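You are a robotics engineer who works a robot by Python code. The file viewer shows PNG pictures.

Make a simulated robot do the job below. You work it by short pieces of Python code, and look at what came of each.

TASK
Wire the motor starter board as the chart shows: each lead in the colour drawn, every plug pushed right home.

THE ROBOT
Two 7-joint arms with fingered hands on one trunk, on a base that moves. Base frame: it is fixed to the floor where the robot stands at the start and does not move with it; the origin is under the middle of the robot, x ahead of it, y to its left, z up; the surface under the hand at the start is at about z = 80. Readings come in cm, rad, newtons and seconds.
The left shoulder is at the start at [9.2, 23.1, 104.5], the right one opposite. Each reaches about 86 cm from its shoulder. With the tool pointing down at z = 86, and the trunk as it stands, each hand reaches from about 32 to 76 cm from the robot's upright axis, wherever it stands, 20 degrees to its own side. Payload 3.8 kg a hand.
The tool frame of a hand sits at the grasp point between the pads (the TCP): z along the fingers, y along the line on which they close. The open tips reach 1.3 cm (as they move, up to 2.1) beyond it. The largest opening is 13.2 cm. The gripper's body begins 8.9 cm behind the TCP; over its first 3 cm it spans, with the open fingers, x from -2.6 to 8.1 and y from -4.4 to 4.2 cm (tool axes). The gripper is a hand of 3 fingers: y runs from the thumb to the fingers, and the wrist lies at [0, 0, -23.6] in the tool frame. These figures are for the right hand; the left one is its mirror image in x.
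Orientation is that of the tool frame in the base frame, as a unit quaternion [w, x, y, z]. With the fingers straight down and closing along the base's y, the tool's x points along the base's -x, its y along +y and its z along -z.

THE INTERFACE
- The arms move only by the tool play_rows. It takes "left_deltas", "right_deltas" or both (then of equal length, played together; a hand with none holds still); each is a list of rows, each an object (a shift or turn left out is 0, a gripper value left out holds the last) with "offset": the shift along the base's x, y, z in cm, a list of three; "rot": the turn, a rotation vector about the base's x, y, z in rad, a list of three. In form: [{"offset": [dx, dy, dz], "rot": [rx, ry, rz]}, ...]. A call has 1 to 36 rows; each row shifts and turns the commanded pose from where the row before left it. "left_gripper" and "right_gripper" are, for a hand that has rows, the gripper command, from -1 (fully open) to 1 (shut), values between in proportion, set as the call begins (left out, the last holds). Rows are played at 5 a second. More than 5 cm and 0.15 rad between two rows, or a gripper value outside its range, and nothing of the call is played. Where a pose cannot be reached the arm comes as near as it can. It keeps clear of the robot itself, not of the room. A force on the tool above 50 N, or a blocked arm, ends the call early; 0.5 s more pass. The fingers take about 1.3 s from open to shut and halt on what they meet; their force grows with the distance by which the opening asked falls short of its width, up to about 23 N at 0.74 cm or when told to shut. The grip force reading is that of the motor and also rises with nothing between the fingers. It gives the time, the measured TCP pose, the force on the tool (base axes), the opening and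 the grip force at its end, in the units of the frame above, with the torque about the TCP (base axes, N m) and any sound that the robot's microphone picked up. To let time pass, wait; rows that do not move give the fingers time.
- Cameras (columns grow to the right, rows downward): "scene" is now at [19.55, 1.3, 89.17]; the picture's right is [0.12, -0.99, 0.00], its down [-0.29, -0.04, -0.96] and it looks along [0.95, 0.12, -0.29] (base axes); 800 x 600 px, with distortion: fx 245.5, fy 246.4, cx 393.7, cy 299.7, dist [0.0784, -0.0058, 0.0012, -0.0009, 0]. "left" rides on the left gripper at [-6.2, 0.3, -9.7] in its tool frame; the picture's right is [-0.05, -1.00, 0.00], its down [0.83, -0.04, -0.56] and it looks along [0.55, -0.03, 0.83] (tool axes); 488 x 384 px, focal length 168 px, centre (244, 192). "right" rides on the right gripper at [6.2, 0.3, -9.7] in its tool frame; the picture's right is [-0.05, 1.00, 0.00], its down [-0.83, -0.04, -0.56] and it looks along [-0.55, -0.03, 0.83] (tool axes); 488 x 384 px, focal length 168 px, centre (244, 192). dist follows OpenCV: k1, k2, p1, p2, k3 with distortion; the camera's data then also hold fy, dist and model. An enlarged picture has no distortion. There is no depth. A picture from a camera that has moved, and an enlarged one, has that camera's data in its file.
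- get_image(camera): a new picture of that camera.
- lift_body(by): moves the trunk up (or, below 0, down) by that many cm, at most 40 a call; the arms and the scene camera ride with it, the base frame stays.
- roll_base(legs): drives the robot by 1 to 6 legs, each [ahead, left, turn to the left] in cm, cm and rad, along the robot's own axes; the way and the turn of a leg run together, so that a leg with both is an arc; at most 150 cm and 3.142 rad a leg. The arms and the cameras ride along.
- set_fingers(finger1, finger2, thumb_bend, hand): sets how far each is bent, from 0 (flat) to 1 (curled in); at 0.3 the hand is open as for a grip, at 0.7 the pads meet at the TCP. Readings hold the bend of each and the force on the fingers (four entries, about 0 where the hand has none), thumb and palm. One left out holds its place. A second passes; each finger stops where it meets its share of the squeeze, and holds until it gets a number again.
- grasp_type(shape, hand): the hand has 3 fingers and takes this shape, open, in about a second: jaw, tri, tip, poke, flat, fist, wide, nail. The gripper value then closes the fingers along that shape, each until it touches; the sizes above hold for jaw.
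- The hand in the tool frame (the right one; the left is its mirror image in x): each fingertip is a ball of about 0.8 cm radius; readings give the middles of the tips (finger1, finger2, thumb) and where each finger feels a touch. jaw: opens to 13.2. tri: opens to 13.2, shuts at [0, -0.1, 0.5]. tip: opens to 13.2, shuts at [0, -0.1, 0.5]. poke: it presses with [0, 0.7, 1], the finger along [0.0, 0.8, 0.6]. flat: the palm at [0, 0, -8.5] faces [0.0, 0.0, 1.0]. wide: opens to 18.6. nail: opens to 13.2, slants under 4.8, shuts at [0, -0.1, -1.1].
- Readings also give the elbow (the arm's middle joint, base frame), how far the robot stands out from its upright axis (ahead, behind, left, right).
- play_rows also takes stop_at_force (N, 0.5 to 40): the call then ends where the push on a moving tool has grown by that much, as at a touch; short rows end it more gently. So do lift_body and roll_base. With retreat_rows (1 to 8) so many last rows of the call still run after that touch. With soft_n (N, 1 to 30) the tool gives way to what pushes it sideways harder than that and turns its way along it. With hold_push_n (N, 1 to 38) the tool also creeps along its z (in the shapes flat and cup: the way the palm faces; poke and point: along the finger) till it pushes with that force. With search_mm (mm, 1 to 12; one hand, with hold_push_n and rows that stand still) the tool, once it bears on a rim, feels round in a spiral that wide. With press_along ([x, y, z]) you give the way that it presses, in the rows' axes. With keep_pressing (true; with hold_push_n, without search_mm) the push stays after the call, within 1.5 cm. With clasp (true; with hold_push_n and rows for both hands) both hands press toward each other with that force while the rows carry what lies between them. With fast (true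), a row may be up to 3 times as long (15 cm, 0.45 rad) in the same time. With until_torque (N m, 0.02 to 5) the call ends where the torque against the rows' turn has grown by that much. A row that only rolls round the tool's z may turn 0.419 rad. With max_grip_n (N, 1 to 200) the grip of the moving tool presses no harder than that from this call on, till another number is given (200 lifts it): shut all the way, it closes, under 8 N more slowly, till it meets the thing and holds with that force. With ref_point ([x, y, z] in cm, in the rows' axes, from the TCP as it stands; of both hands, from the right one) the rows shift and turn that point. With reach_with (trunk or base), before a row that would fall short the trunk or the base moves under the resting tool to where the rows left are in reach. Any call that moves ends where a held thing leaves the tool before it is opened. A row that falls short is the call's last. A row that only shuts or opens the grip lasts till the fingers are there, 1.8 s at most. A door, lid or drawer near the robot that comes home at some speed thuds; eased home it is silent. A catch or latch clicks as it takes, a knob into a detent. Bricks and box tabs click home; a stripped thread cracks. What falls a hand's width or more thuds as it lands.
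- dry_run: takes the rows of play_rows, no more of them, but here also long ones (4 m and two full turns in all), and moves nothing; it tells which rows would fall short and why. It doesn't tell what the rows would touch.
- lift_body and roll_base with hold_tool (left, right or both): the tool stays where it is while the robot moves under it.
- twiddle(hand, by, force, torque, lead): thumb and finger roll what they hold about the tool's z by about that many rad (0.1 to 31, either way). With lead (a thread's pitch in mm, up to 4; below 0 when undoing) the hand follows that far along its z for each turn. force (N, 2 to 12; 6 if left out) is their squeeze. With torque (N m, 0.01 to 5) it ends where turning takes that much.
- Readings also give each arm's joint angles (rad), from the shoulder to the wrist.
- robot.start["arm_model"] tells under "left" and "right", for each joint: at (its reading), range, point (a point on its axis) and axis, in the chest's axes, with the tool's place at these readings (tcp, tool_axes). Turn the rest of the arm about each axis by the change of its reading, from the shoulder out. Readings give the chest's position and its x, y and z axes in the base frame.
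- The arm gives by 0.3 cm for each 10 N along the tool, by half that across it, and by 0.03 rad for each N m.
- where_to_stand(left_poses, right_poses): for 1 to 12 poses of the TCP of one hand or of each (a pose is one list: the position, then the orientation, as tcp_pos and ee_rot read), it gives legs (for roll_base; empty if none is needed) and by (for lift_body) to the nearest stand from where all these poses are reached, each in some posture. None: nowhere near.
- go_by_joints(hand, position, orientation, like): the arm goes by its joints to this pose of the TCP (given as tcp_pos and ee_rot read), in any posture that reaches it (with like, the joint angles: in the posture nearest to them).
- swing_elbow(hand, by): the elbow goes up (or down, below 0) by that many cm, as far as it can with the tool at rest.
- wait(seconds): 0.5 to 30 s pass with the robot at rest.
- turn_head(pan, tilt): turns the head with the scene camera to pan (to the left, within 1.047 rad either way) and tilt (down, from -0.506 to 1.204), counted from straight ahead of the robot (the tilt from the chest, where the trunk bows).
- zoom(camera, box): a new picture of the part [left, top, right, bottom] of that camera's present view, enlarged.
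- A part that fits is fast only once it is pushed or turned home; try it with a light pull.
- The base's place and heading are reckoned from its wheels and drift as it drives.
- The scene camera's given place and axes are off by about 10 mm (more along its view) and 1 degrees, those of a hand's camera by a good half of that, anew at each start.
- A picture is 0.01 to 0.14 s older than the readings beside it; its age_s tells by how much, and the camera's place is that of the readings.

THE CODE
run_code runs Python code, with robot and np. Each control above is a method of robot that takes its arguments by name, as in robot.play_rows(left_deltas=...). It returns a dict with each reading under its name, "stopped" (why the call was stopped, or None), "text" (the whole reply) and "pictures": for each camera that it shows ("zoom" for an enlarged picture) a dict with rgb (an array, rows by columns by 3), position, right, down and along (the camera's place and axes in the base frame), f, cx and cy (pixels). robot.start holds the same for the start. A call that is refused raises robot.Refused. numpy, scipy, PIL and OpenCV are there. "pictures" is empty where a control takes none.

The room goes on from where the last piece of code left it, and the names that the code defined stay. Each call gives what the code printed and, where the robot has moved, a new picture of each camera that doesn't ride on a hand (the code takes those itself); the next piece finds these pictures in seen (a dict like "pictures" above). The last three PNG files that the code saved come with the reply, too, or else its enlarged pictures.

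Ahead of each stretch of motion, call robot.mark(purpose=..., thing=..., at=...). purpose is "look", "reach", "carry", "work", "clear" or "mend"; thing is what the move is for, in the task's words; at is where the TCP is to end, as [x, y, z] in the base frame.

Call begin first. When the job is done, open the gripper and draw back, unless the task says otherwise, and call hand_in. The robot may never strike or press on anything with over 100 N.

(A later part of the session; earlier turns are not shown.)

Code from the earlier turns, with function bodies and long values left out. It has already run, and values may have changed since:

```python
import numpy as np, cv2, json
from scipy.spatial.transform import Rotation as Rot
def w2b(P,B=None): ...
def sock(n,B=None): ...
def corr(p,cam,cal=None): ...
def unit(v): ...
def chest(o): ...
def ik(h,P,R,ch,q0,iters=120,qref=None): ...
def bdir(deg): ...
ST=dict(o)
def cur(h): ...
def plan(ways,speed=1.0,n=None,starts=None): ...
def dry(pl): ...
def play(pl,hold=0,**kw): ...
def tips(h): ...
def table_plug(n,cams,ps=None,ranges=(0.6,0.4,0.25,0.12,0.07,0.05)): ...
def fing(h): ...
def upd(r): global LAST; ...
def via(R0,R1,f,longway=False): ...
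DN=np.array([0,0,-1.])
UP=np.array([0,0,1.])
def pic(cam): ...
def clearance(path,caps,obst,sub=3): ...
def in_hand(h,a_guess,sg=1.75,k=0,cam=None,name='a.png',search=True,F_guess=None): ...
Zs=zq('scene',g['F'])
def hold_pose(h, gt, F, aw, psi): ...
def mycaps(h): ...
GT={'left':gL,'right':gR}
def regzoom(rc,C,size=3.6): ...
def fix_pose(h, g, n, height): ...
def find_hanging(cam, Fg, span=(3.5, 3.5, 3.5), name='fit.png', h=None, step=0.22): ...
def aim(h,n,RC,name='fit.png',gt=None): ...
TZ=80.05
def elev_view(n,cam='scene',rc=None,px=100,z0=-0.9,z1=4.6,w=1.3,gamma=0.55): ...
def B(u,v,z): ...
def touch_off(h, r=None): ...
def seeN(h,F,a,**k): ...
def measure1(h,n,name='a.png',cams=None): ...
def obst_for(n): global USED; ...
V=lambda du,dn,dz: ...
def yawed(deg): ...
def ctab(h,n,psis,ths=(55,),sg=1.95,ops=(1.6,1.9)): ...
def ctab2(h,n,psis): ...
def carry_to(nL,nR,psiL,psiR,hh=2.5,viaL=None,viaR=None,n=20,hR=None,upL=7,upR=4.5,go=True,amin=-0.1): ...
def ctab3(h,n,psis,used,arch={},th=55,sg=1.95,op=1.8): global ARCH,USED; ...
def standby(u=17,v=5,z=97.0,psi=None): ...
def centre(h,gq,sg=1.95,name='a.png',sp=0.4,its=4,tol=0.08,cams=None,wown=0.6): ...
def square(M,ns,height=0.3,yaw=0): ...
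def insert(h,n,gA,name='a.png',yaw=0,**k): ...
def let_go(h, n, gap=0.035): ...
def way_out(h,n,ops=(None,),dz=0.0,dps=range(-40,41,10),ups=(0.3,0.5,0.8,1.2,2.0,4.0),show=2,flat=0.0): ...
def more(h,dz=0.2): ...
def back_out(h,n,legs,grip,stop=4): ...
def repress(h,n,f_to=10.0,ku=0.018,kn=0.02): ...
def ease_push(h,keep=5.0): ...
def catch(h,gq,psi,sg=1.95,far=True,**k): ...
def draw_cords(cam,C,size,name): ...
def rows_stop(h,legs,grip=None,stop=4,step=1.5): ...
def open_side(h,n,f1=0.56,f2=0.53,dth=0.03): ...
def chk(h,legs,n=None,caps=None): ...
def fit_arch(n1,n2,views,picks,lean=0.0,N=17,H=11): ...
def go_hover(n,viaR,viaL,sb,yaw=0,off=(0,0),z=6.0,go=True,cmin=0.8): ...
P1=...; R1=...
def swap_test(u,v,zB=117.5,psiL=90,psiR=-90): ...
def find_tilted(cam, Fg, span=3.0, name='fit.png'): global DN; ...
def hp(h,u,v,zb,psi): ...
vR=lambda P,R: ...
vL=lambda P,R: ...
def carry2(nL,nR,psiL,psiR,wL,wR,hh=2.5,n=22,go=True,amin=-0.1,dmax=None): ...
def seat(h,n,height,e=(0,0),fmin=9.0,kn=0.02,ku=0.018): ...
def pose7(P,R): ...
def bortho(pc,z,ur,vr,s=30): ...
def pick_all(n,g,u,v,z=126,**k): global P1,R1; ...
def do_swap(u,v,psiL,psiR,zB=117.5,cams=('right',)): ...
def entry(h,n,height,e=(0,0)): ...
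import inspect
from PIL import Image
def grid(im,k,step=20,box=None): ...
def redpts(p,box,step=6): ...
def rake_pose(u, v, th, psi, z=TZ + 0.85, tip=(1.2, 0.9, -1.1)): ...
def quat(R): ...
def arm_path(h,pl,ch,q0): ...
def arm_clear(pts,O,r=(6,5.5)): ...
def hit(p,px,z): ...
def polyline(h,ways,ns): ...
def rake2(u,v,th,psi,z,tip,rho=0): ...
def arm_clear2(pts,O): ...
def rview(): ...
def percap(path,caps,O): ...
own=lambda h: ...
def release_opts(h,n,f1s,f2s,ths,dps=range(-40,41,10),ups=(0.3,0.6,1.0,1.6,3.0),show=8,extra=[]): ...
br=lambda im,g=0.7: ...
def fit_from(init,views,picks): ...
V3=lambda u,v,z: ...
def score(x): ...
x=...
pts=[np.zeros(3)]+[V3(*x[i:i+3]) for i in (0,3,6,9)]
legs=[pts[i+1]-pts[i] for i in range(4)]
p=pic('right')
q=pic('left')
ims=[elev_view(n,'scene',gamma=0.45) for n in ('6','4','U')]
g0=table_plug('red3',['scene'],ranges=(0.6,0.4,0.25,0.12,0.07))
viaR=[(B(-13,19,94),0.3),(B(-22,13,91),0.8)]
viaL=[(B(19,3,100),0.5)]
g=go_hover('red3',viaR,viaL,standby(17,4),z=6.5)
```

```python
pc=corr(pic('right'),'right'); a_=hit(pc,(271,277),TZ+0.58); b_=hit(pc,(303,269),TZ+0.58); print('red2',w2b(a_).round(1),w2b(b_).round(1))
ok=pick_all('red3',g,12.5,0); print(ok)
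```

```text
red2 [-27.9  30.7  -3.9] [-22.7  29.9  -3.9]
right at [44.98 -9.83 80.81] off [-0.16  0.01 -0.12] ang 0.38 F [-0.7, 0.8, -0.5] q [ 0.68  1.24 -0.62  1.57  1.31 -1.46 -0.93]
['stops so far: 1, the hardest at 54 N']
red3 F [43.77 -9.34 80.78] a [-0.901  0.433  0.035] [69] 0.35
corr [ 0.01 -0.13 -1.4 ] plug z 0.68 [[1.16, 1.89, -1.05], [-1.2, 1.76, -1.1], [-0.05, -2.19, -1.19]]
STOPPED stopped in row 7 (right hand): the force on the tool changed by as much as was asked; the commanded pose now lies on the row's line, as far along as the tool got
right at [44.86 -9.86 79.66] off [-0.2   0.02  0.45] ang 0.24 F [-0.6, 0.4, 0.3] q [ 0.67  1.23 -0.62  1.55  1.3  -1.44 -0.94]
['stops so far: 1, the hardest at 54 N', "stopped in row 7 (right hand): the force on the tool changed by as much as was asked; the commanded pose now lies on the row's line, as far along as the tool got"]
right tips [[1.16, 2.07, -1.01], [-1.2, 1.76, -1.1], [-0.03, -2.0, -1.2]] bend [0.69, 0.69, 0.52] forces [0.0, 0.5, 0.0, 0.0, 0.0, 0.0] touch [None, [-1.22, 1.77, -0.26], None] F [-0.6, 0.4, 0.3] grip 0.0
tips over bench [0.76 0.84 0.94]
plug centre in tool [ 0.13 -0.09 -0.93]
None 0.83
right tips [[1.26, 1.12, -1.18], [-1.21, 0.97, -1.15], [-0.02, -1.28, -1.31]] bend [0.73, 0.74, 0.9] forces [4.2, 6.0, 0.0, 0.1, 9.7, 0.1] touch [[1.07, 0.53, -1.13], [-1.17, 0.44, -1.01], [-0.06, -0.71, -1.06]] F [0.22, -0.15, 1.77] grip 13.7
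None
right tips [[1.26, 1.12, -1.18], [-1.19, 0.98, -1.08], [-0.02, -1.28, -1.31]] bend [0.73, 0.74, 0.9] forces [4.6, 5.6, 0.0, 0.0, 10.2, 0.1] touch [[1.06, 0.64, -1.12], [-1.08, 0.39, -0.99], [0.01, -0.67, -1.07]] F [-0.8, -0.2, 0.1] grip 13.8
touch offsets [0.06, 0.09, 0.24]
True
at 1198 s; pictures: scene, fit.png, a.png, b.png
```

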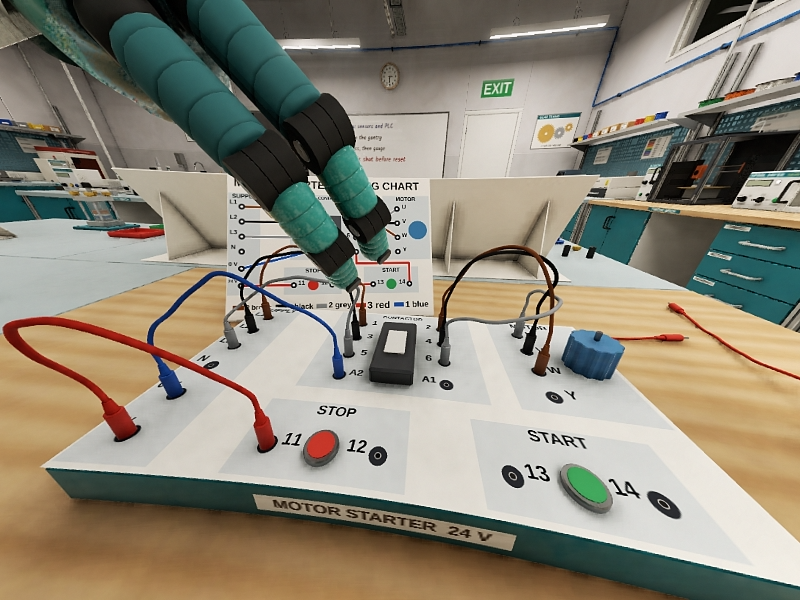

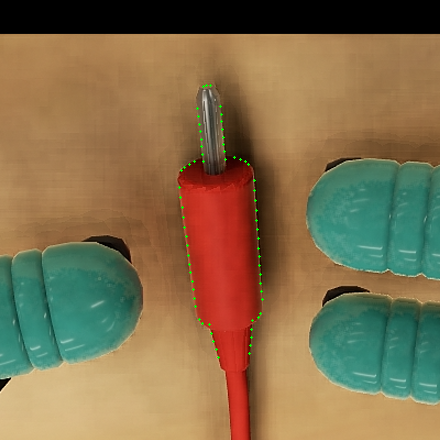

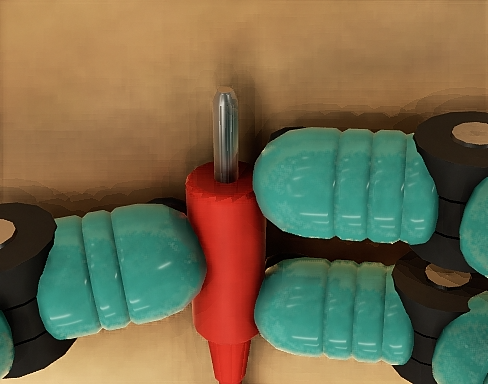

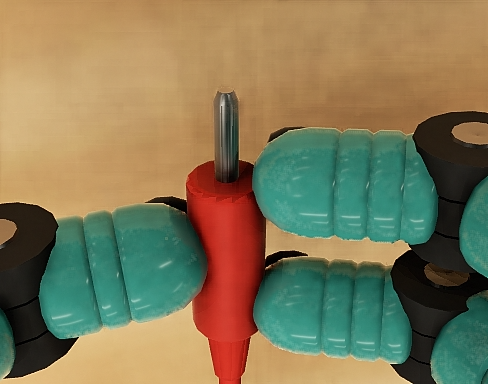

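```python
P0,R0=cur('right')
wR=[(B(-29,14,95),via(R0,R1,0.15)),(B(-30,17,108),via(R0,R1,0.35)),(B(-26,12,120),via(R0,R1,0.6)),(B(-14,2,125.5),via(R0,R1,0.85)),(B(0,-1,126.5),via(R0,R1,0.97)),(P1,R1)]
pl=plan({'right':wR},n=36); t=dry(pl); print(t); assert 'every row' in t
r=play(pl); fing('right')
r=upd(robot.wait(seconds=3)); fing('right')
gq=find_hanging('scene',B(17,4.5,97.2),span=(4,2.5,4)); print(w2b(gq['F']),gq['a'])
g=seeN('left',gq['F'],gq['a'],sp=0.5,cams=('left','scene')); print(w2b(g['F']),g['a'])
```

```text
every row is in reach
right at [ 42.86  30.8  125.7 ] off [-0.05  0.16 -0.3 ] ang 0.45 F [-0.6, -0.6, -0.4] q [ 1.75  1.08 -0.56  2.05  1.98 -1.54 -0.82]
['stops so far: 1, the hardest at 54 N']
right tips [[1.19, 1.09, -1.13], [-1.24, 0.88, -1.12], [0.02, -1.38, -1.23]] bend [0.73, 0.74, 0.89] forces [5.0, 6.8, 0.1, 0.0, 11.5, 0.1] touch [[0.97, 0.57, -0.93], [-0.97, 0.26, -0.8], [-0.12, -0.73, -0.98]] F [-0.6, -0.6, -0.4] grip 14.0
right tips [[1.19, 1.09, -1.13], [-1.24, 0.88, -1.12], [0.02, -1.38, -1.23]] bend [0.73, 0.74, 0.58] forces [5.5, 6.0, 0.1, 0.0, 11.2, 0.1] touch [[0.97, 0.69, -0.95], [-0.99, 0.25, -0.8], [0.02, -0.68, -1.02]] F [0.14, 0.05, -0.36] grip 14.4
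scene finds F [49.78 34.13 96.82] board [17.3  6.1 12.3] a [-0.039  0.021 -0.999] [73] 0.22 score 69 True
[17.25197906  6.07183735 12.3197039 ] [-0.03889201  0.02105215 -0.99902163]
left ['left', 'scene'] F [49.49 34.16 96.82] a [-0.026  0.016 -1.   ] [51, 58] 0.37 score 47 vs own view -0.18
  own lateral shift [ 0.   -0.01 -0.  ] 0.32
[17.21194983  5.78422227 12.31760395] [-0.02757772  0.01891169 -0.99944075]
at 1209 s; pictures: scene, fit.png, a.png
```

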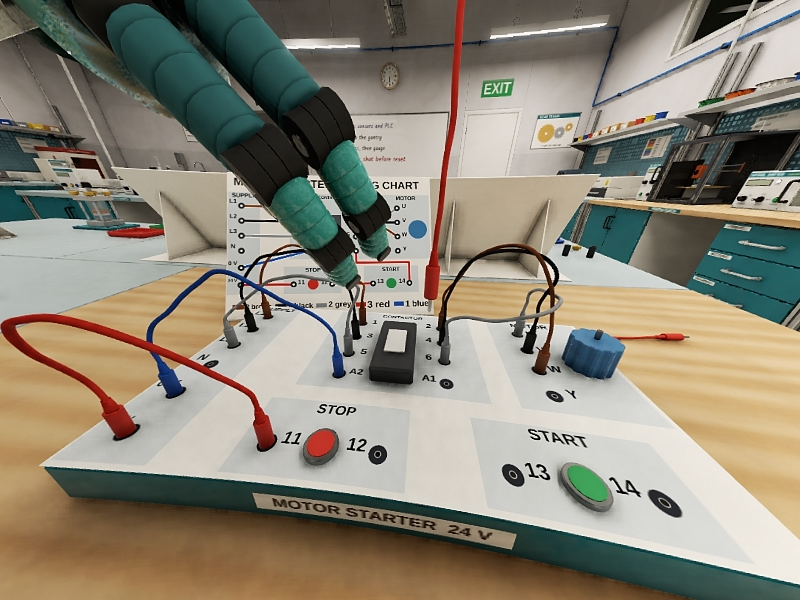

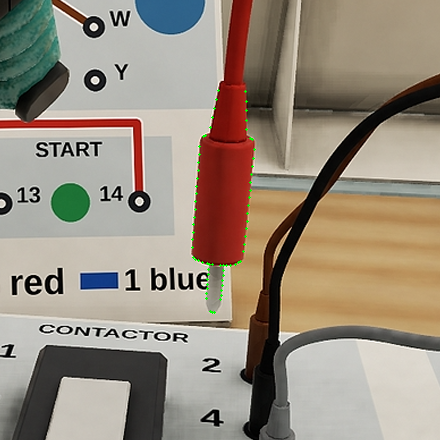

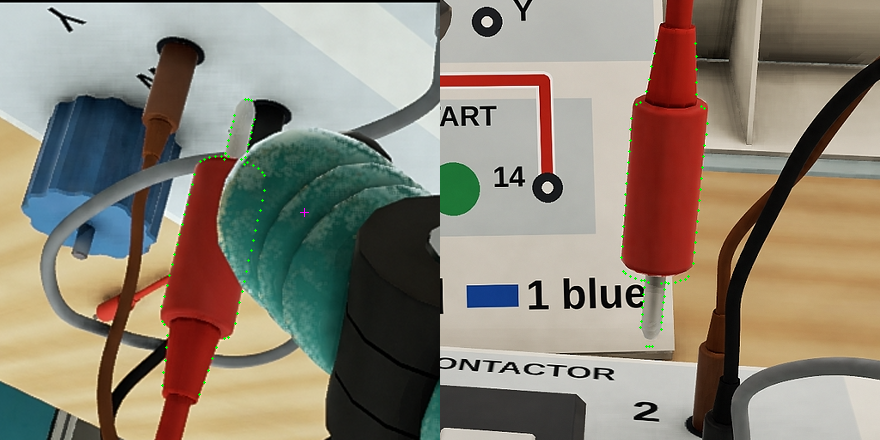

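```python
g,ok=catch('left',g,88,sg=1.9,wown=0.4); print(ok); fing('right')
if ok:
    ctab2('left','A1',(40,48,56,64,72,80,88,96)); swap_test(7,5); swap_test(6,4.5)
```

```text
((0.69, {'row': np.float64(5.0), 'cap': 5, 'ob': 0}), (14.53, {'row': np.float64(7.0), 'cap': 16, 'ob': 6}), (9.48, {'row': np.float64(7.0), 'cap': 10, 'ob': 58}))
left at [50.18 33.8  99.27] off [ 0.32 -0.03 -0.01] ang 0.44 F [-0.3, -0.08, 0.11] q [ 1.34  0.92 -0.96  2.06 -1.63  1.15  2.01]
['stops so far: 1, the hardest at 54 N']
left ['left', 'scene'] F [49.62 33.92 96.85] a [-0.029  0.008 -1.   ] [60, 46] 0.37 score 65 vs own view -0.07
  own lateral shift [ 0.03 -0.11  0.16] 0.51
off (a,n,u) [ 0.02 -0.24 -0.05] across -0.27 angle 1.0
left ['left', 'scene'] F [49.58 33.92 96.87] a [-0.033  0.009 -0.999] [70, 45] 0.37 score 66 vs own view -0.05
  own lateral shift [-0.    0.01 -0.01] 0.36
off (a,n,u) [ 0.04 -0.11  0.07] across -0.07 angle 0.6
centred True
left tips [[-1.25, 0.84, 0.02], [1.23, 2.1, 0.49], [-0.05, -1.14, 0.49]] bend [0.71, 0.62, 0.7] forces [17.1, 0.0, 0.0, 0.0, 16.7, 0.0] touch [[-0.9, 0.44, 0.23], None, [-0.2, -0.61, 0.35]] F [0.18, 0.08, -0.08] grip 16.9
off -0.25
left in hand: F [49.67 34.01 96.91] a [-0.092  0.054 -0.994] tool [-1.61 -0.37  1.84] [-0.58  -0.182  0.794] [61] 0.3 s -1.86 off [-0.15 -0.06 -0.13] a.u -0.02 theta 53
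True
right tips [[1.19, 1.09, -1.13], [-1.24, 0.86, -1.13], [0.02, -1.38, -1.23]] bend [0.73, 0.74, 0.58] forces [5.4, 5.3, 0.0, 0.0, 11.0, 0.0] touch [[1.01, 0.55, -0.85], [-1.12, 0.3, -0.9], [-0.08, -0.75, -1.05]] F [-0.16, -0.21, -0.37] grip 14.5
  40 ik 0.0 0.28  0.20 c11 @(18.4,13.7) cord  1.99 c5
  48 ik 0.0 0.40  0.29 c11 @(18.4,13.7) cord  1.94 c10
  56 ik 0.0 0.49  0.43 c11 @(18.4,13.7) cord  1.82 c10
  64 ik 0.0 0.54  0.62 c11 @(18.4,13.7) cord  1.69 c10
  72 ik 0.0 0.59  0.84 c12 @(18.4,13.7) cord  1.43 c11
  80 ik 0.0 0.66  0.76 c11 @(14.5,13.0) cord  1.02 c11
  88 ik 0.0 0.74  0.38 c11 @(14.5,13.0) cord  0.03 c17
  96 ik 0.0 0.82  0.03 c11 @(14.5,13.0) cord -0.65 c17
(9.8, 22) [28. 27. 26. 24. 22. 21. 19. 18. 17. 17. 16. 15. 15. 15. 15. 15. 16. 17.
 17. 19. 20. 21. 21.] every row is in reach (10.57, {'row': np.float64(22.0), 'cap': 11, 'ob': 50})
(7, 5, 117.5) open hand to arches 3.94 regrip ik 0.0 0.31 3.92
(9.8, 22) [28. 27. 26. 24. 22. 21. 19. 18. 17. 16. 16. 15. 15. 15. 15. 15. 16. 17.
 17. 19. 20. 21. 21.] every row is in reach (11.08, {'row': np.float64(22.0), 'cap': 11, 'ob': 9})
(6, 4.5, 117.5) open hand to arches 4.98 regrip ik 0.0 0.31 4.9
at 1213 s; pictures: scene, a.png, b.png
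```

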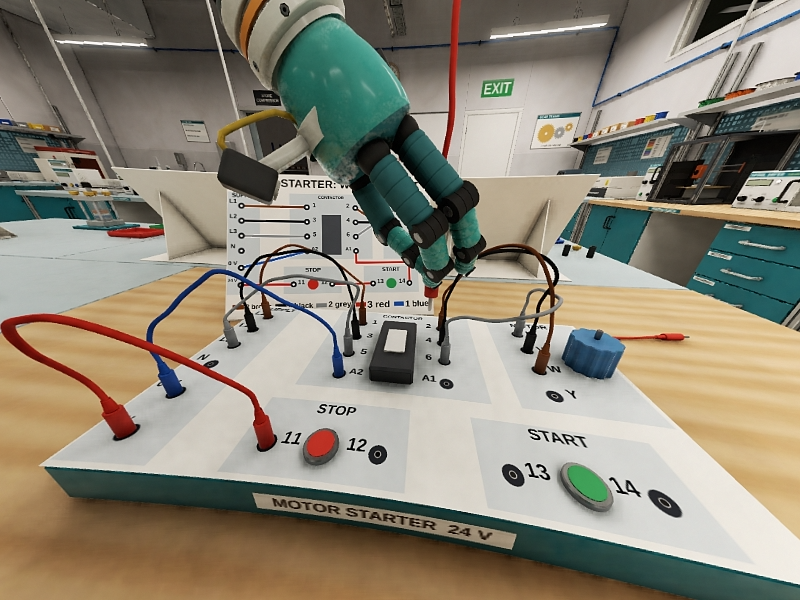

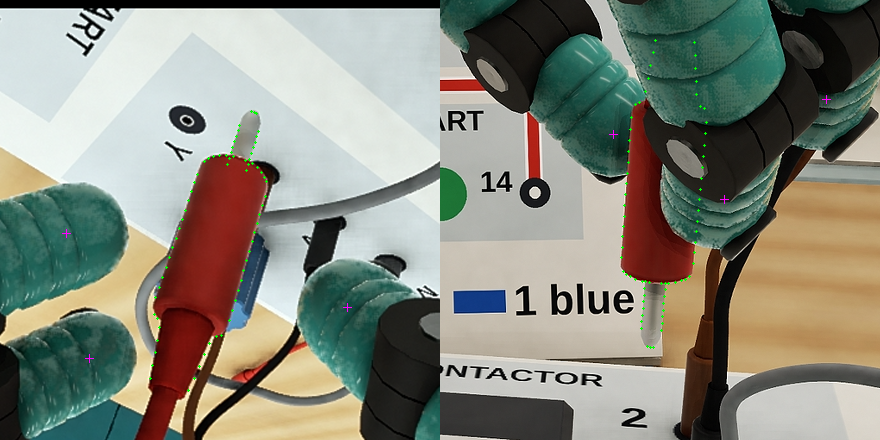

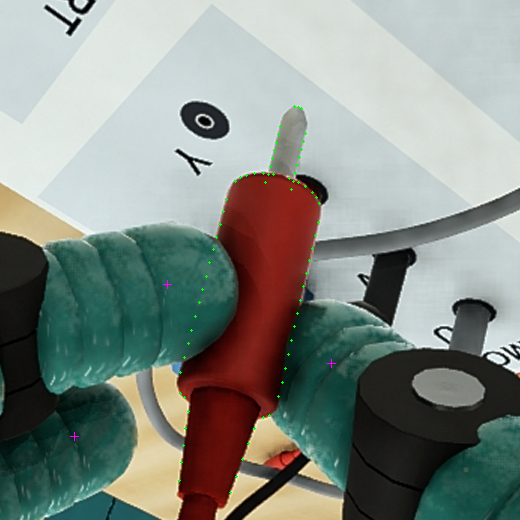

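```python
offs=[]
for i in range(4):
    r=upd(robot.wait(seconds=0.5)); offs.append(round(touch_off('left'),2))
print(offs); fing('left')
```

```text
[-0.31, -0.2, -0.18, -0.25]
left tips [[-1.17, 0.89, 0.02], [1.23, 2.1, 0.49], [-0.03, -0.94, 0.44]] bend [0.71, 0.62, 0.7] forces [17.4, 0.1, 0.1, 0.0, 17.0, 0.0] touch [[-0.9, 0.48, 0.19], None, [-0.15, -0.47, 0.41]] F [0.06, 0.07, -0.16] grip 17.5
at 1215 s; pictures: scene
```

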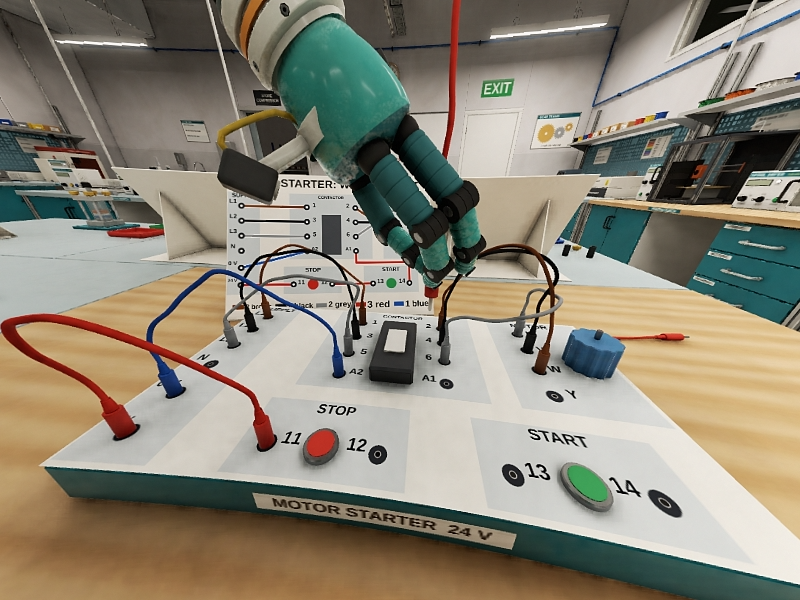

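```python
offs=[]
for i in range(6):
    r=upd(robot.wait(seconds=1.0)); offs.append(round(touch_off('left'),2))
print(offs,np.mean(offs)); fing('left'); fing('right')
pic('left'); gh=in_hand('left',cur('left')[1]@GT['left'][1],sg=1.9,name='b.png')
```

```text
[-0.2, -0.31, -0.17, -0.09, -0.27, -0.09] -0.18833333333333335
left tips [[-1.17, 0.89, 0.02], [1.23, 2.1, 0.49], [-0.03, -0.94, 0.44]] bend [0.71, 0.62, 0.7] forces [17.4, 0.0, 0.0, 0.0, 17.0, 0.0] touch [[-0.93, 0.49, 0.22], None, [-0.25, -0.51, 0.33]] F [0.17, 0.07, -0.02] grip 17.2
right tips [[1.19, 1.09, -1.13], [-1.24, 0.94, -1.12], [0.02, -1.38, -1.23]] bend [0.73, 0.74, 0.89] forces [5.9, 6.6, 0.1, 0.0, 12.3, 0.0] touch [[0.91, 0.61, -0.8], [-0.98, 0.32, -0.86], [-0.08, -0.68, -1.0]] F [-0.07, 0.03, -0.4] grip 14.3
left in hand: F [49.67 33.98 96.92] a [-0.084  0.052 -0.995] tool [-1.6  -0.36  1.85] [-0.575 -0.188  0.796] [61] 0.27 s -1.93 off [-0.14  0.03 -0.1 ] a.u -0.01 theta 53
at 1221 s; pictures: scene, b.png
```

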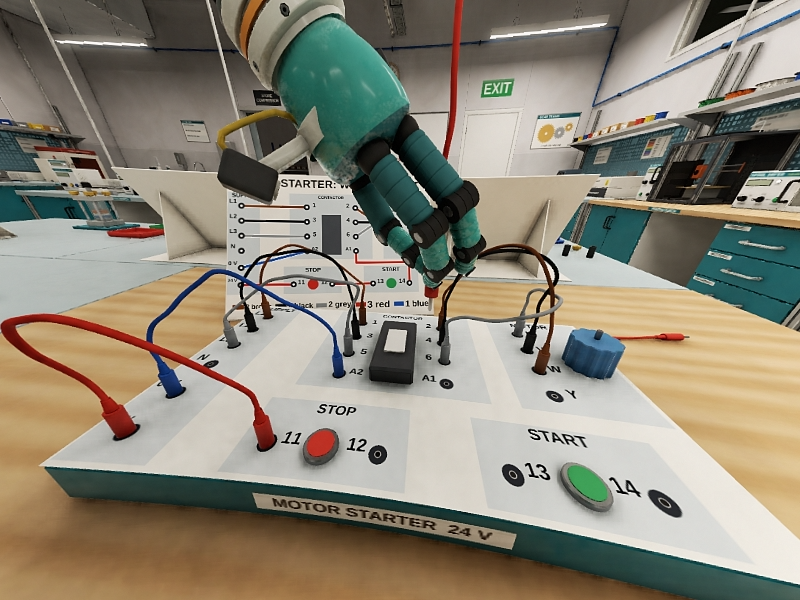

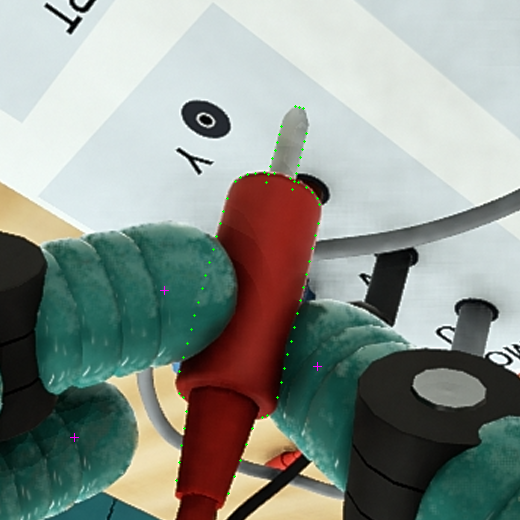

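```python
gA=do_swap(6,4.5,82,-90)
if gA['score']>45:
    g,ok=catch('right',gA,-90,sg=1.9,far=False,cams=('right',)); print(ok); fing('left'); print(touch_off('left'))
    if ok: ctab2('right','14',(-60,-70,-80,-90,-100))
```

```text
(9.63, 22) [28. 27. 26. 24. 22. 21. 19. 18. 17. 16. 16. 15. 15. 15. 15. 15. 16. 17.
 17. 19. 20. 21. 21.] every row is in reach (11.08, {'row': np.float64(22.0), 'cap': 11, 'ob': 9})
left at [ 45.99  22.85 120.12] off [-0.2  -0.35  0.16] ang 0.35 F [-0.3, 1.0, -0.4] q [ 1.82  0.66 -0.85  1.75 -1.38  1.34  2.  ]
right at [43.74 17.99 98.27] off [-0.04 -0.18  0.11] ang 0.29 F [0.1, 0.4, 0.0] q [ 0.72  1.25 -0.38  2.2   1.71 -1.27 -1.6 ]
['stops so far: 1, the hardest at 54 N']
right tips [[1.19, 1.09, -1.13], [-1.24, 0.94, -1.12], [0.02, -1.38, -1.23]] bend [0.73, 0.74, 0.89] forces [5.2, 7.3, 0.0, 0.0, 12.2, 0.0] touch [[1.02, 0.46, -0.9], [-1.06, 0.31, -0.79], [-0.09, -0.65, -1.05]] F [0.1, 0.4, 0.0] grip 13.7
left tips [[-1.17, 0.89, 0.02], [1.23, 2.1, 0.49], [-0.03, -0.94, 0.44]] bend [0.71, 0.62, 0.7] forces [17.1, 0.0, 0.0, 0.1, 16.9, 0.0] touch [[-0.9, 0.51, 0.14], None, [-0.29, -0.41, 0.44]] F [-0.3, 1.0, -0.4] grip 17.0
left tips [[-1.17, 0.89, 0.02], [1.23, 2.1, 0.49], [-0.03, -0.94, 0.44]] bend [0.71, 0.62, 0.69] forces [17.1, 0.0, 0.0, 0.0, 16.8, 0.0] touch [[-0.88, 0.47, 0.21], None, [-0.19, -0.37, 0.38]] F [-0.22, -0.13, -0.12] grip 17.0
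-0.24349793277586915
right finds [2.3 1.4 9.8] [-0.11  0.11 -0.99] 59 0.18
right ['right', 'scene'] F [42.43 20.33 94.31] a [-0.099  0.114 -0.989] [69, 71] 0.33 score 69 vs own view 0.12
  own lateral shift [-0.02 -0.03  0.  ] 0.28
[2.25590024 1.50770684 9.81823956]
Traceback (most recent call last):
  File "code397", line 2, in <module>
    if gA['score']>45:
       ~~^^^^^^^^^
KeyError: 'score'
at 1236 s; pictures: scene, fit.png, c.png
```

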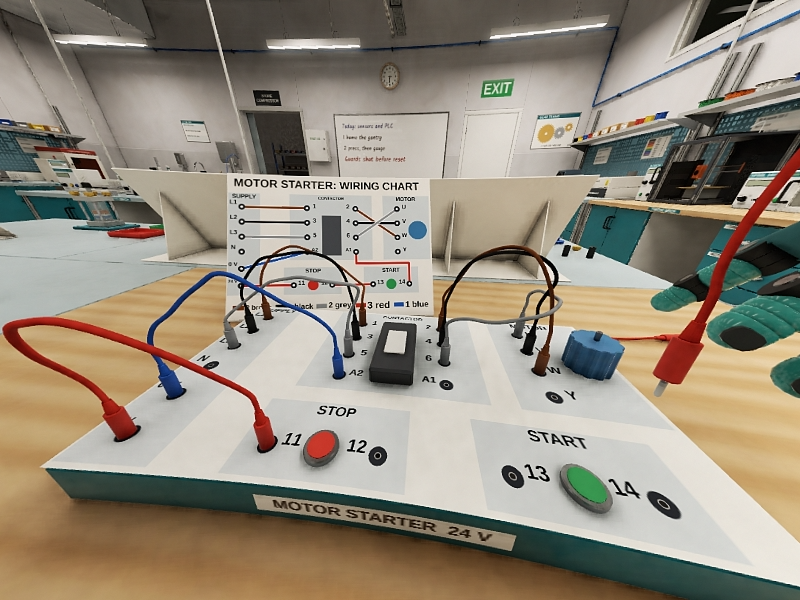

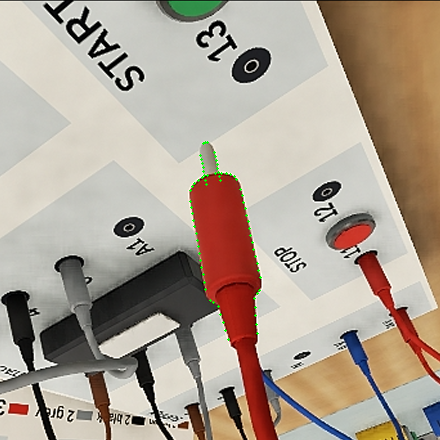

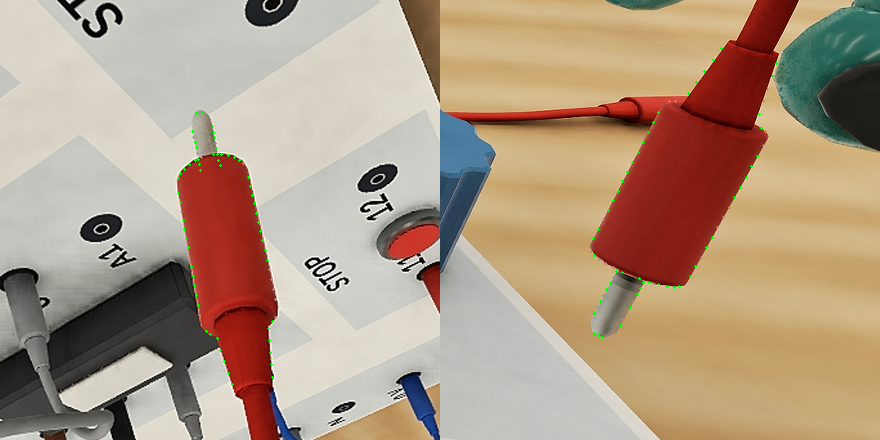

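```python
g,ok=catch('right',gA,-90,sg=1.9,far=False,cams=('right',)); print(ok); fing('left'); print(touch_off('left'))
if ok:
    ctab2('right','14',(-60,-70,-80,-90,-100))
    wL=[(11,5,27,80),(14,6.5,17,77),(14.5,7,10,75),(14.5,8.2,5,75)]
    wR=[(0.5,0.5,9,-88),(0,0,6,-86)]
    pl=carry2('A1','14',75,-85,wL,wR,go=False,n=24)
```

```text
((0.97, {'row': np.float64(0.0), 'cap': 5, 'ob': 2}), (9.44, {'row': np.float64(0.0), 'cap': 19, 'ob': 5}), (5.84, {'row': np.float64(4.0), 'cap': 11, 'ob': 9}))
right at [43.12 20.4  96.8 ] off [0.06 0.21 0.06] ang 0.24 F [0.2, -0.08, 0.16] q [ 0.71  1.18 -0.42  2.15  1.76 -1.27 -1.58]
['stops so far: 1, the hardest at 54 N']
right ['right'] F [42.52 20.36 94.3 ] a [-0.11   0.102 -0.989] [71] 0.23 score 69 vs own view 0.0
off (a,n,u) [0.02 0.09 0.07] across 0.13 angle 0.2
right ['right'] F [42.57 20.27 94.33] a [-0.11   0.098 -0.989] [71] 0.2 score 69 vs own view 0.0
off (a,n,u) [ 0.03 -0.03 -0.04] across -0.05 angle 0.2
centred True
right tips [[1.24, 0.92, 0.06], [-1.22, 2.11, 0.47], [0.01, -1.05, 0.45]] bend [0.71, 0.62, 0.7] forces [18.1, 0.0, 0.0, 0.1, 18.7, 0.1] touch [[0.99, 0.48, 0.25], None, [0.3, -0.45, 0.3]] F [-0.01, 0.0, 0.0] grip 18.6
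off -0.08
right in hand: F [42.48 20.12 94.51] a [-0.112  0.077 -0.991] tool [ 1.68 -0.36  1.65] [ 0.545 -0.24   0.804] [60] 0.18 s -1.77 off [-0.05 -0.07  0.01] a.u -0.05 theta 53
True
left tips [[-1.18, 1.01, 0.18], [1.23, 2.1, 0.49], [-0.03, -0.94, 0.44]] bend [0.7, 0.62, 0.69] forces [16.8, 0.0, 0.0, 0.1, 16.5, 0.0] touch [[-0.88, 0.6, 0.27], None, [-0.22, -0.4, 0.4]] F [0.01, 0.17, -0.31] grip 16.9
-0.17819353003691565
 -60 ik 0.0 0.14  1.65 c5  @( 5.0, 0.0) cord  9.35 c11
 -70 ik 0.0 0.22  1.66 c5  @( 5.0, 0.0) cord  8.86 c11
 -80 ik 0.0 0.30  1.76 c5  @( 5.0, 0.0) cord  8.39 c11
 -90 ik 0.0 0.38  1.94 c5  @( 5.0, 0.0) cord  7.94 c12
-100 ik 0.0 0.47  2.18 c5  @( 5.0, 0.0) cord  7.01 c13
(10.29, 1) [24. 23. 23. 22. 21. 21. 20. 20. 19. 19. 18. 18. 18. 17. 17. 17. 17. 17.
 17. 17. 17. 17. 17. 17. 17.] every row is in reach {'left': ((1.31, {'row': np.float64(24.0), 'cap': 11, 'ob': 58}), (1.67, {'row': np.float64(24.0), 'cap': 10, 'ob': 94})), 'right': ((2.66, {'row': np.float64(24.0), 'cap': 20, 'ob': 13}), (5.36, {'row': np.float64(0.0), 'cap': 11, 'ob': 100}))}
at 1253 s; pictures: scene, a.png, b.png
```

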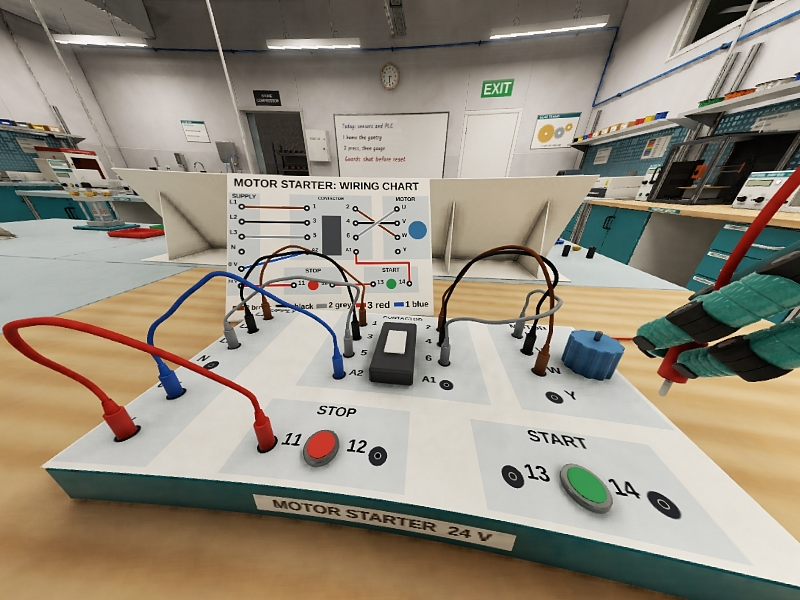

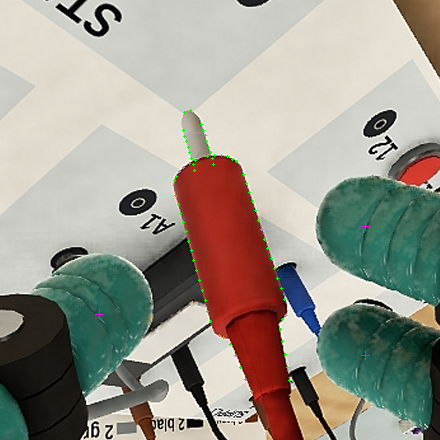

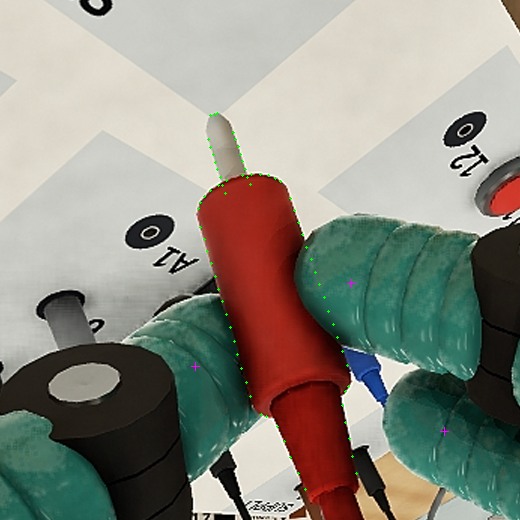

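```python
def synth(n1,n2,lean,H=10.3,N=13):
    A,B_=sock(n1)+UP*4,sock(n2)+UP*4; nrm=unit(np.cross(B_-A,UP)); nrm=nrm*np.sign(nrm@bdir(0)); t=np.linspace(0,np.pi,N)
    X=np.array([(A+B_)/2+(A-B_)/2*np.cos(x)+UP*H*np.cos(lean)*np.sin(x)+nrm*H*np.sin(lean)*np.sin(x)**2 for x in t])
    return [(X[i],X[i+1],0.25) for i in range(N-1)]+[(sock(n),sock(n)+UP*2.8,0.59) for n in (n1,n2)]+[(sock(n),sock(n)+UP*4,0.35) for n in (n1,n2)]
def tab(h,n,psis,n1,n2):
    O,AO=obst_for(n)
    for psi in psis:
        P,R=hold_pose(h,GT[h],sock(n),DN,psi); q,e,mm,_=ik(h,P,R,chest(ST),ST[h+'_joint angles'],60); path=(np.array([P,P+UP*2,P+UP*5]),Rot.from_matrix([R]*3))
        print(h,n,psi,'ik',round(mm,2),'now',clearance(path,mycaps(h),O,2)[0],clearance(path,mycaps(h),AO,2)[0],'arch back/up/front',[clearance(path,mycaps(h),synth(n1,n2,l),2)[0] for l in (-0.35,0,0.35)])
tab('right','13',(-45,-55,-65,-75,-85),'14','A1'); tab('left','12',(55,65,75,85,95,105),'14','A1')
tab('left','A1',(70,78,85),'12','13'); tab('right','14',(-85,),'12','13')
```

```text
right 13 -45 ik 0.05 now 1.03 8.42 arch back/up/front [2.64, 1.22, -0.9]
right 13 -55 ik 0.1 now 1.29 7.87 arch back/up/front [1.87, 0.52, -1.34]
right 13 -65 ik 0.16 now 1.62 6.97 arch back/up/front [0.74, -0.71, -2.06]
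right 13 -75 ik 0.23 now 2.0 6.13 arch back/up/front [-0.28, -1.92, -2.63]
right 13 -85 ik 0.31 now 2.4 5.4 arch back/up/front [-1.05, -2.84, -2.75]
left 12 55 ik 0.12 now 1.53 3.44 arch back/up/front [8.65, 8.65, 7.61]
left 12 65 ik 0.18 now 1.81 2.92 arch back/up/front [8.98, 8.98, 7.94]
left 12 75 ik 0.24 now 2.14 2.19 arch back/up/front [8.85, 8.85, 8.31]
left 12 85 ik 0.32 now 1.46 0.36 arch back/up/front [8.7, 8.7, 8.6]
left 12 95 ik 0.41 now 0.54 -1.59 arch back/up/front [8.23, 8.23, 8.19]
left 12 105 ik 0.5 now 0.65 -1.0 arch back/up/front [7.79, 7.79, 7.73]
left A1 70 ik 0.59 now 0.91 1.58 arch back/up/front [-0.42, 2.17, 2.98]
left A1 78 ik 0.65 now 0.95 1.19 arch back/up/front [0.16, 3.01, 4.22]
left A1 85 ik 0.72 now 0.64 0.49 arch back/up/front [0.2, 3.62, 4.57]
right 14 -85 ik 0.34 now 1.84 8.17 arch back/up/front [6.38, 6.38, 6.38]
at 1253 s; pictures: none, as the robot has not moved
```

```python
wL=[(12,3.5,28,81),(18,1.5,18,79),(20.5,0.2,10,78),(21,0,5,78)]
wR=[(4,1,9.5,-89),(7.5,0.3,8,-87),(9.8,0,5,-86)]
r=carry2('12','13',78,-86,wL,wR,go=True,n=26,amin=0.8)
gB=measure1('left','12','b.png'); gA=measure1('right','13','a.png')
```

```text
(4.97, 26) [24. 23. 23. 22. 22. 21. 20. 20. 19. 18. 18. 17. 16. 16. 15. 14. 14. 13.
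 13. 12. 12. 12. 11. 11. 11. 11. 11.] every row is in reach {'left': ((2.66, {'row': np.float64(26.0), 'cap': 20, 'ob': 12}), (1.79, {'row': np.float64(26.0), 'cap': 17, 'ob': 82})), 'right': ((2.66, {'row': np.float64(26.0), 'cap': 20, 'ob': 13}), (5.1, {'row': np.float64(16.7), 'cap': 13, 'ob': 100}))}
left at [44.93 38.86 89.22] off [ 0.25  0.07 -0.24] ang 0.26 F [0.1, -0.15, 0.24] q [ 1.    1.04 -1.03  2.28 -1.94  0.95  1.9 ]
right at [42.61 28.63 89.08] off [-0.24  0.18 -0.25] ang 0.68 F [-0.02, -0.26, 0.19] q [ 0.73  0.96 -0.68  2.23  1.35 -1.2  -1.5 ]
['stops so far: 1, the hardest at 54 N']
left tips [[-1.18, 1.01, 0.18], [1.23, 2.1, 0.49], [-0.03, -0.93, 0.38]] bend [0.7, 0.62, 0.69] forces [16.7, 0.0, 0.0, 0.0, 16.4, 0.0] touch [[-0.85, 0.52, 0.28], None, [-0.21, -0.37, 0.34]] F [0.1, -0.15, 0.24] grip 16.6
right tips [[1.17, 1.08, 0.15], [-1.22, 2.11, 0.47], [0.03, -0.81, 0.3]] bend [0.7, 0.62, 0.7] forces [17.7, 0.0, 0.1, 0.0, 18.5, 0.0] touch [[0.93, 0.62, 0.23], None, [0.3, -0.41, 0.3]] F [-0.02, -0.26, 0.19] grip 17.3
-0.1703972961756907 0.002422788630037748
left 12 tip-hole [0.26 0.45 0.93] tilt 11.1 [0.026 0.191] ['left'] [(28, 0.01)] False tool [-1.57 -0.33  1.94] [-0.706 -0.246  0.664]
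right 13 tip-hole [-0.01  0.47  0.72] tilt 9.0 [0.087 0.131] ['scene', 'right'] [(14, 0.014), (19, 0.006)] True tool [ 1.71 -0.41  1.89] [ 0.418 -0.242  0.876]
at 1262 s; pictures: scene, b.png, a.png
```

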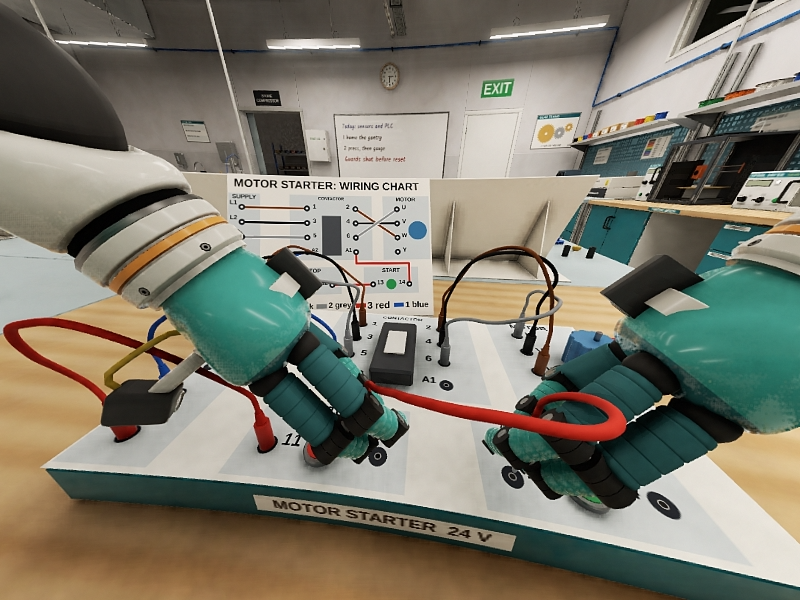

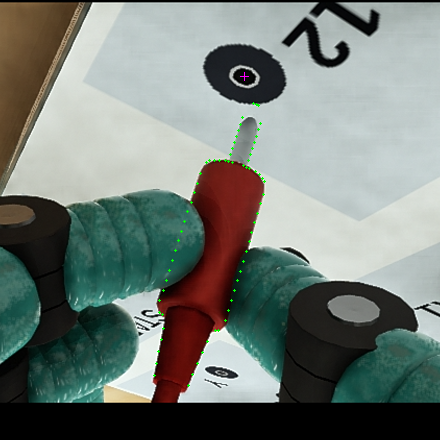

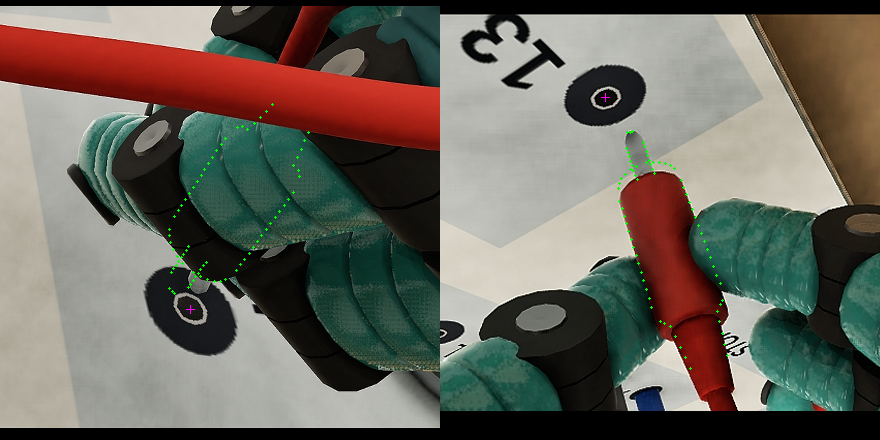

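```python
p=pic('right'); q=pic('left'); Image.fromarray(np.hstack([q['rgb'],p['rgb']]).astype(np.uint8)).resize((1464,576),Image.BICUBIC).save('b.png')
Z0=robot.zoom(camera='scene',box=[290,300,670,585])['pictures']['zoom']; Image.fromarray(br(Z0['rgb'])).save('a.png')
```

```text
at 1262 s; pictures: b.png, a.png
```

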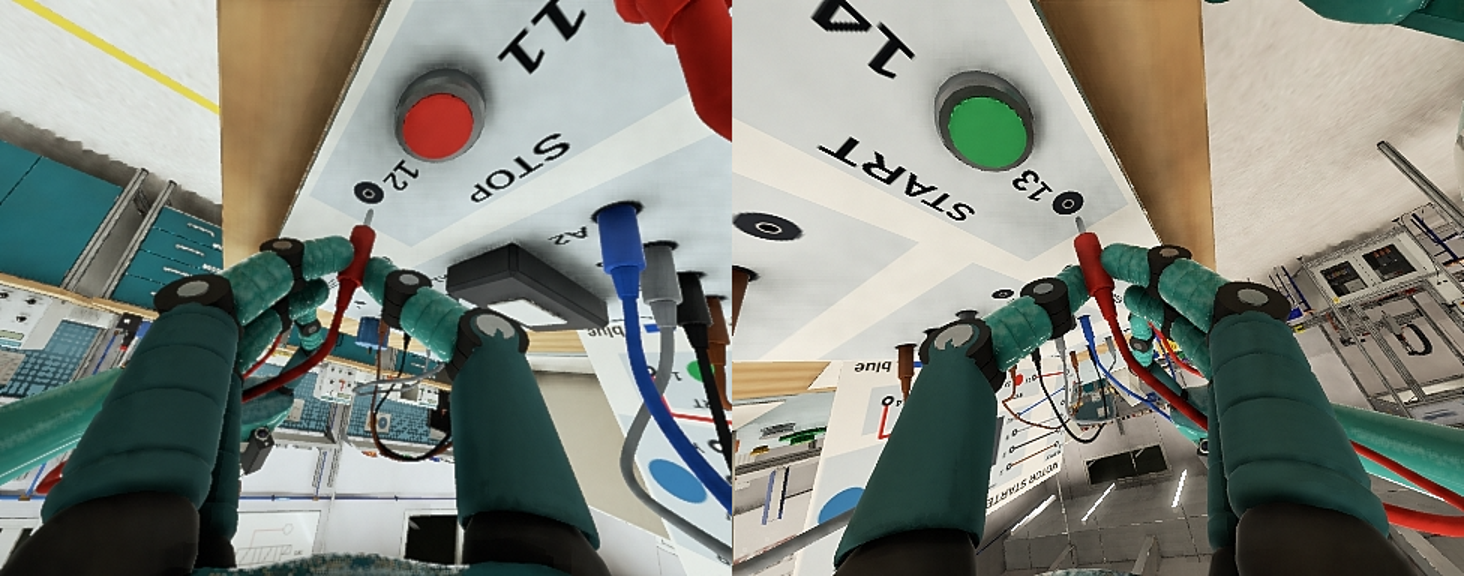

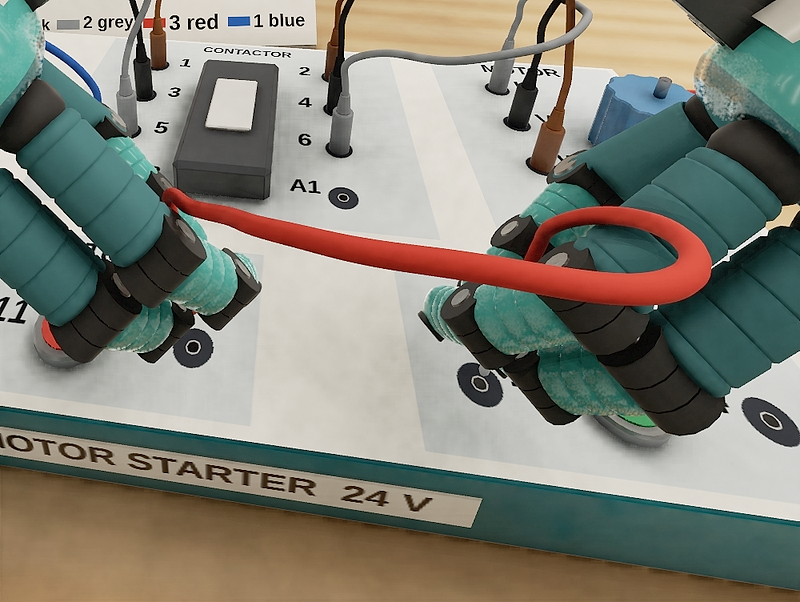

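```python
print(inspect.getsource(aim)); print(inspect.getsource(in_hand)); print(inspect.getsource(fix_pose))
GT['right']=(np.array([1.68,-0.36,1.65]),unit([0.545,-0.24,0.804]))
Zs=regzoom(gA['RC']['scene'],sock('13')+[0,0,1.2]); Image.fromarray(br(Zs['rgb'],0.55)).save('a.png'); print(Zs['rgb'].shape)
pic('right'); gh=in_hand('right',cur('right')[1]@GT['right'][1],sg=1.8,name='b.png')
```

```text
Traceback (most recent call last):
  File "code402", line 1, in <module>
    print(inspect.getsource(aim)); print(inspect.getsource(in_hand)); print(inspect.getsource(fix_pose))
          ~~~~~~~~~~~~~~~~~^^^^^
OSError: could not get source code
at 1262 s; pictures: none, as the robot has not moved
```

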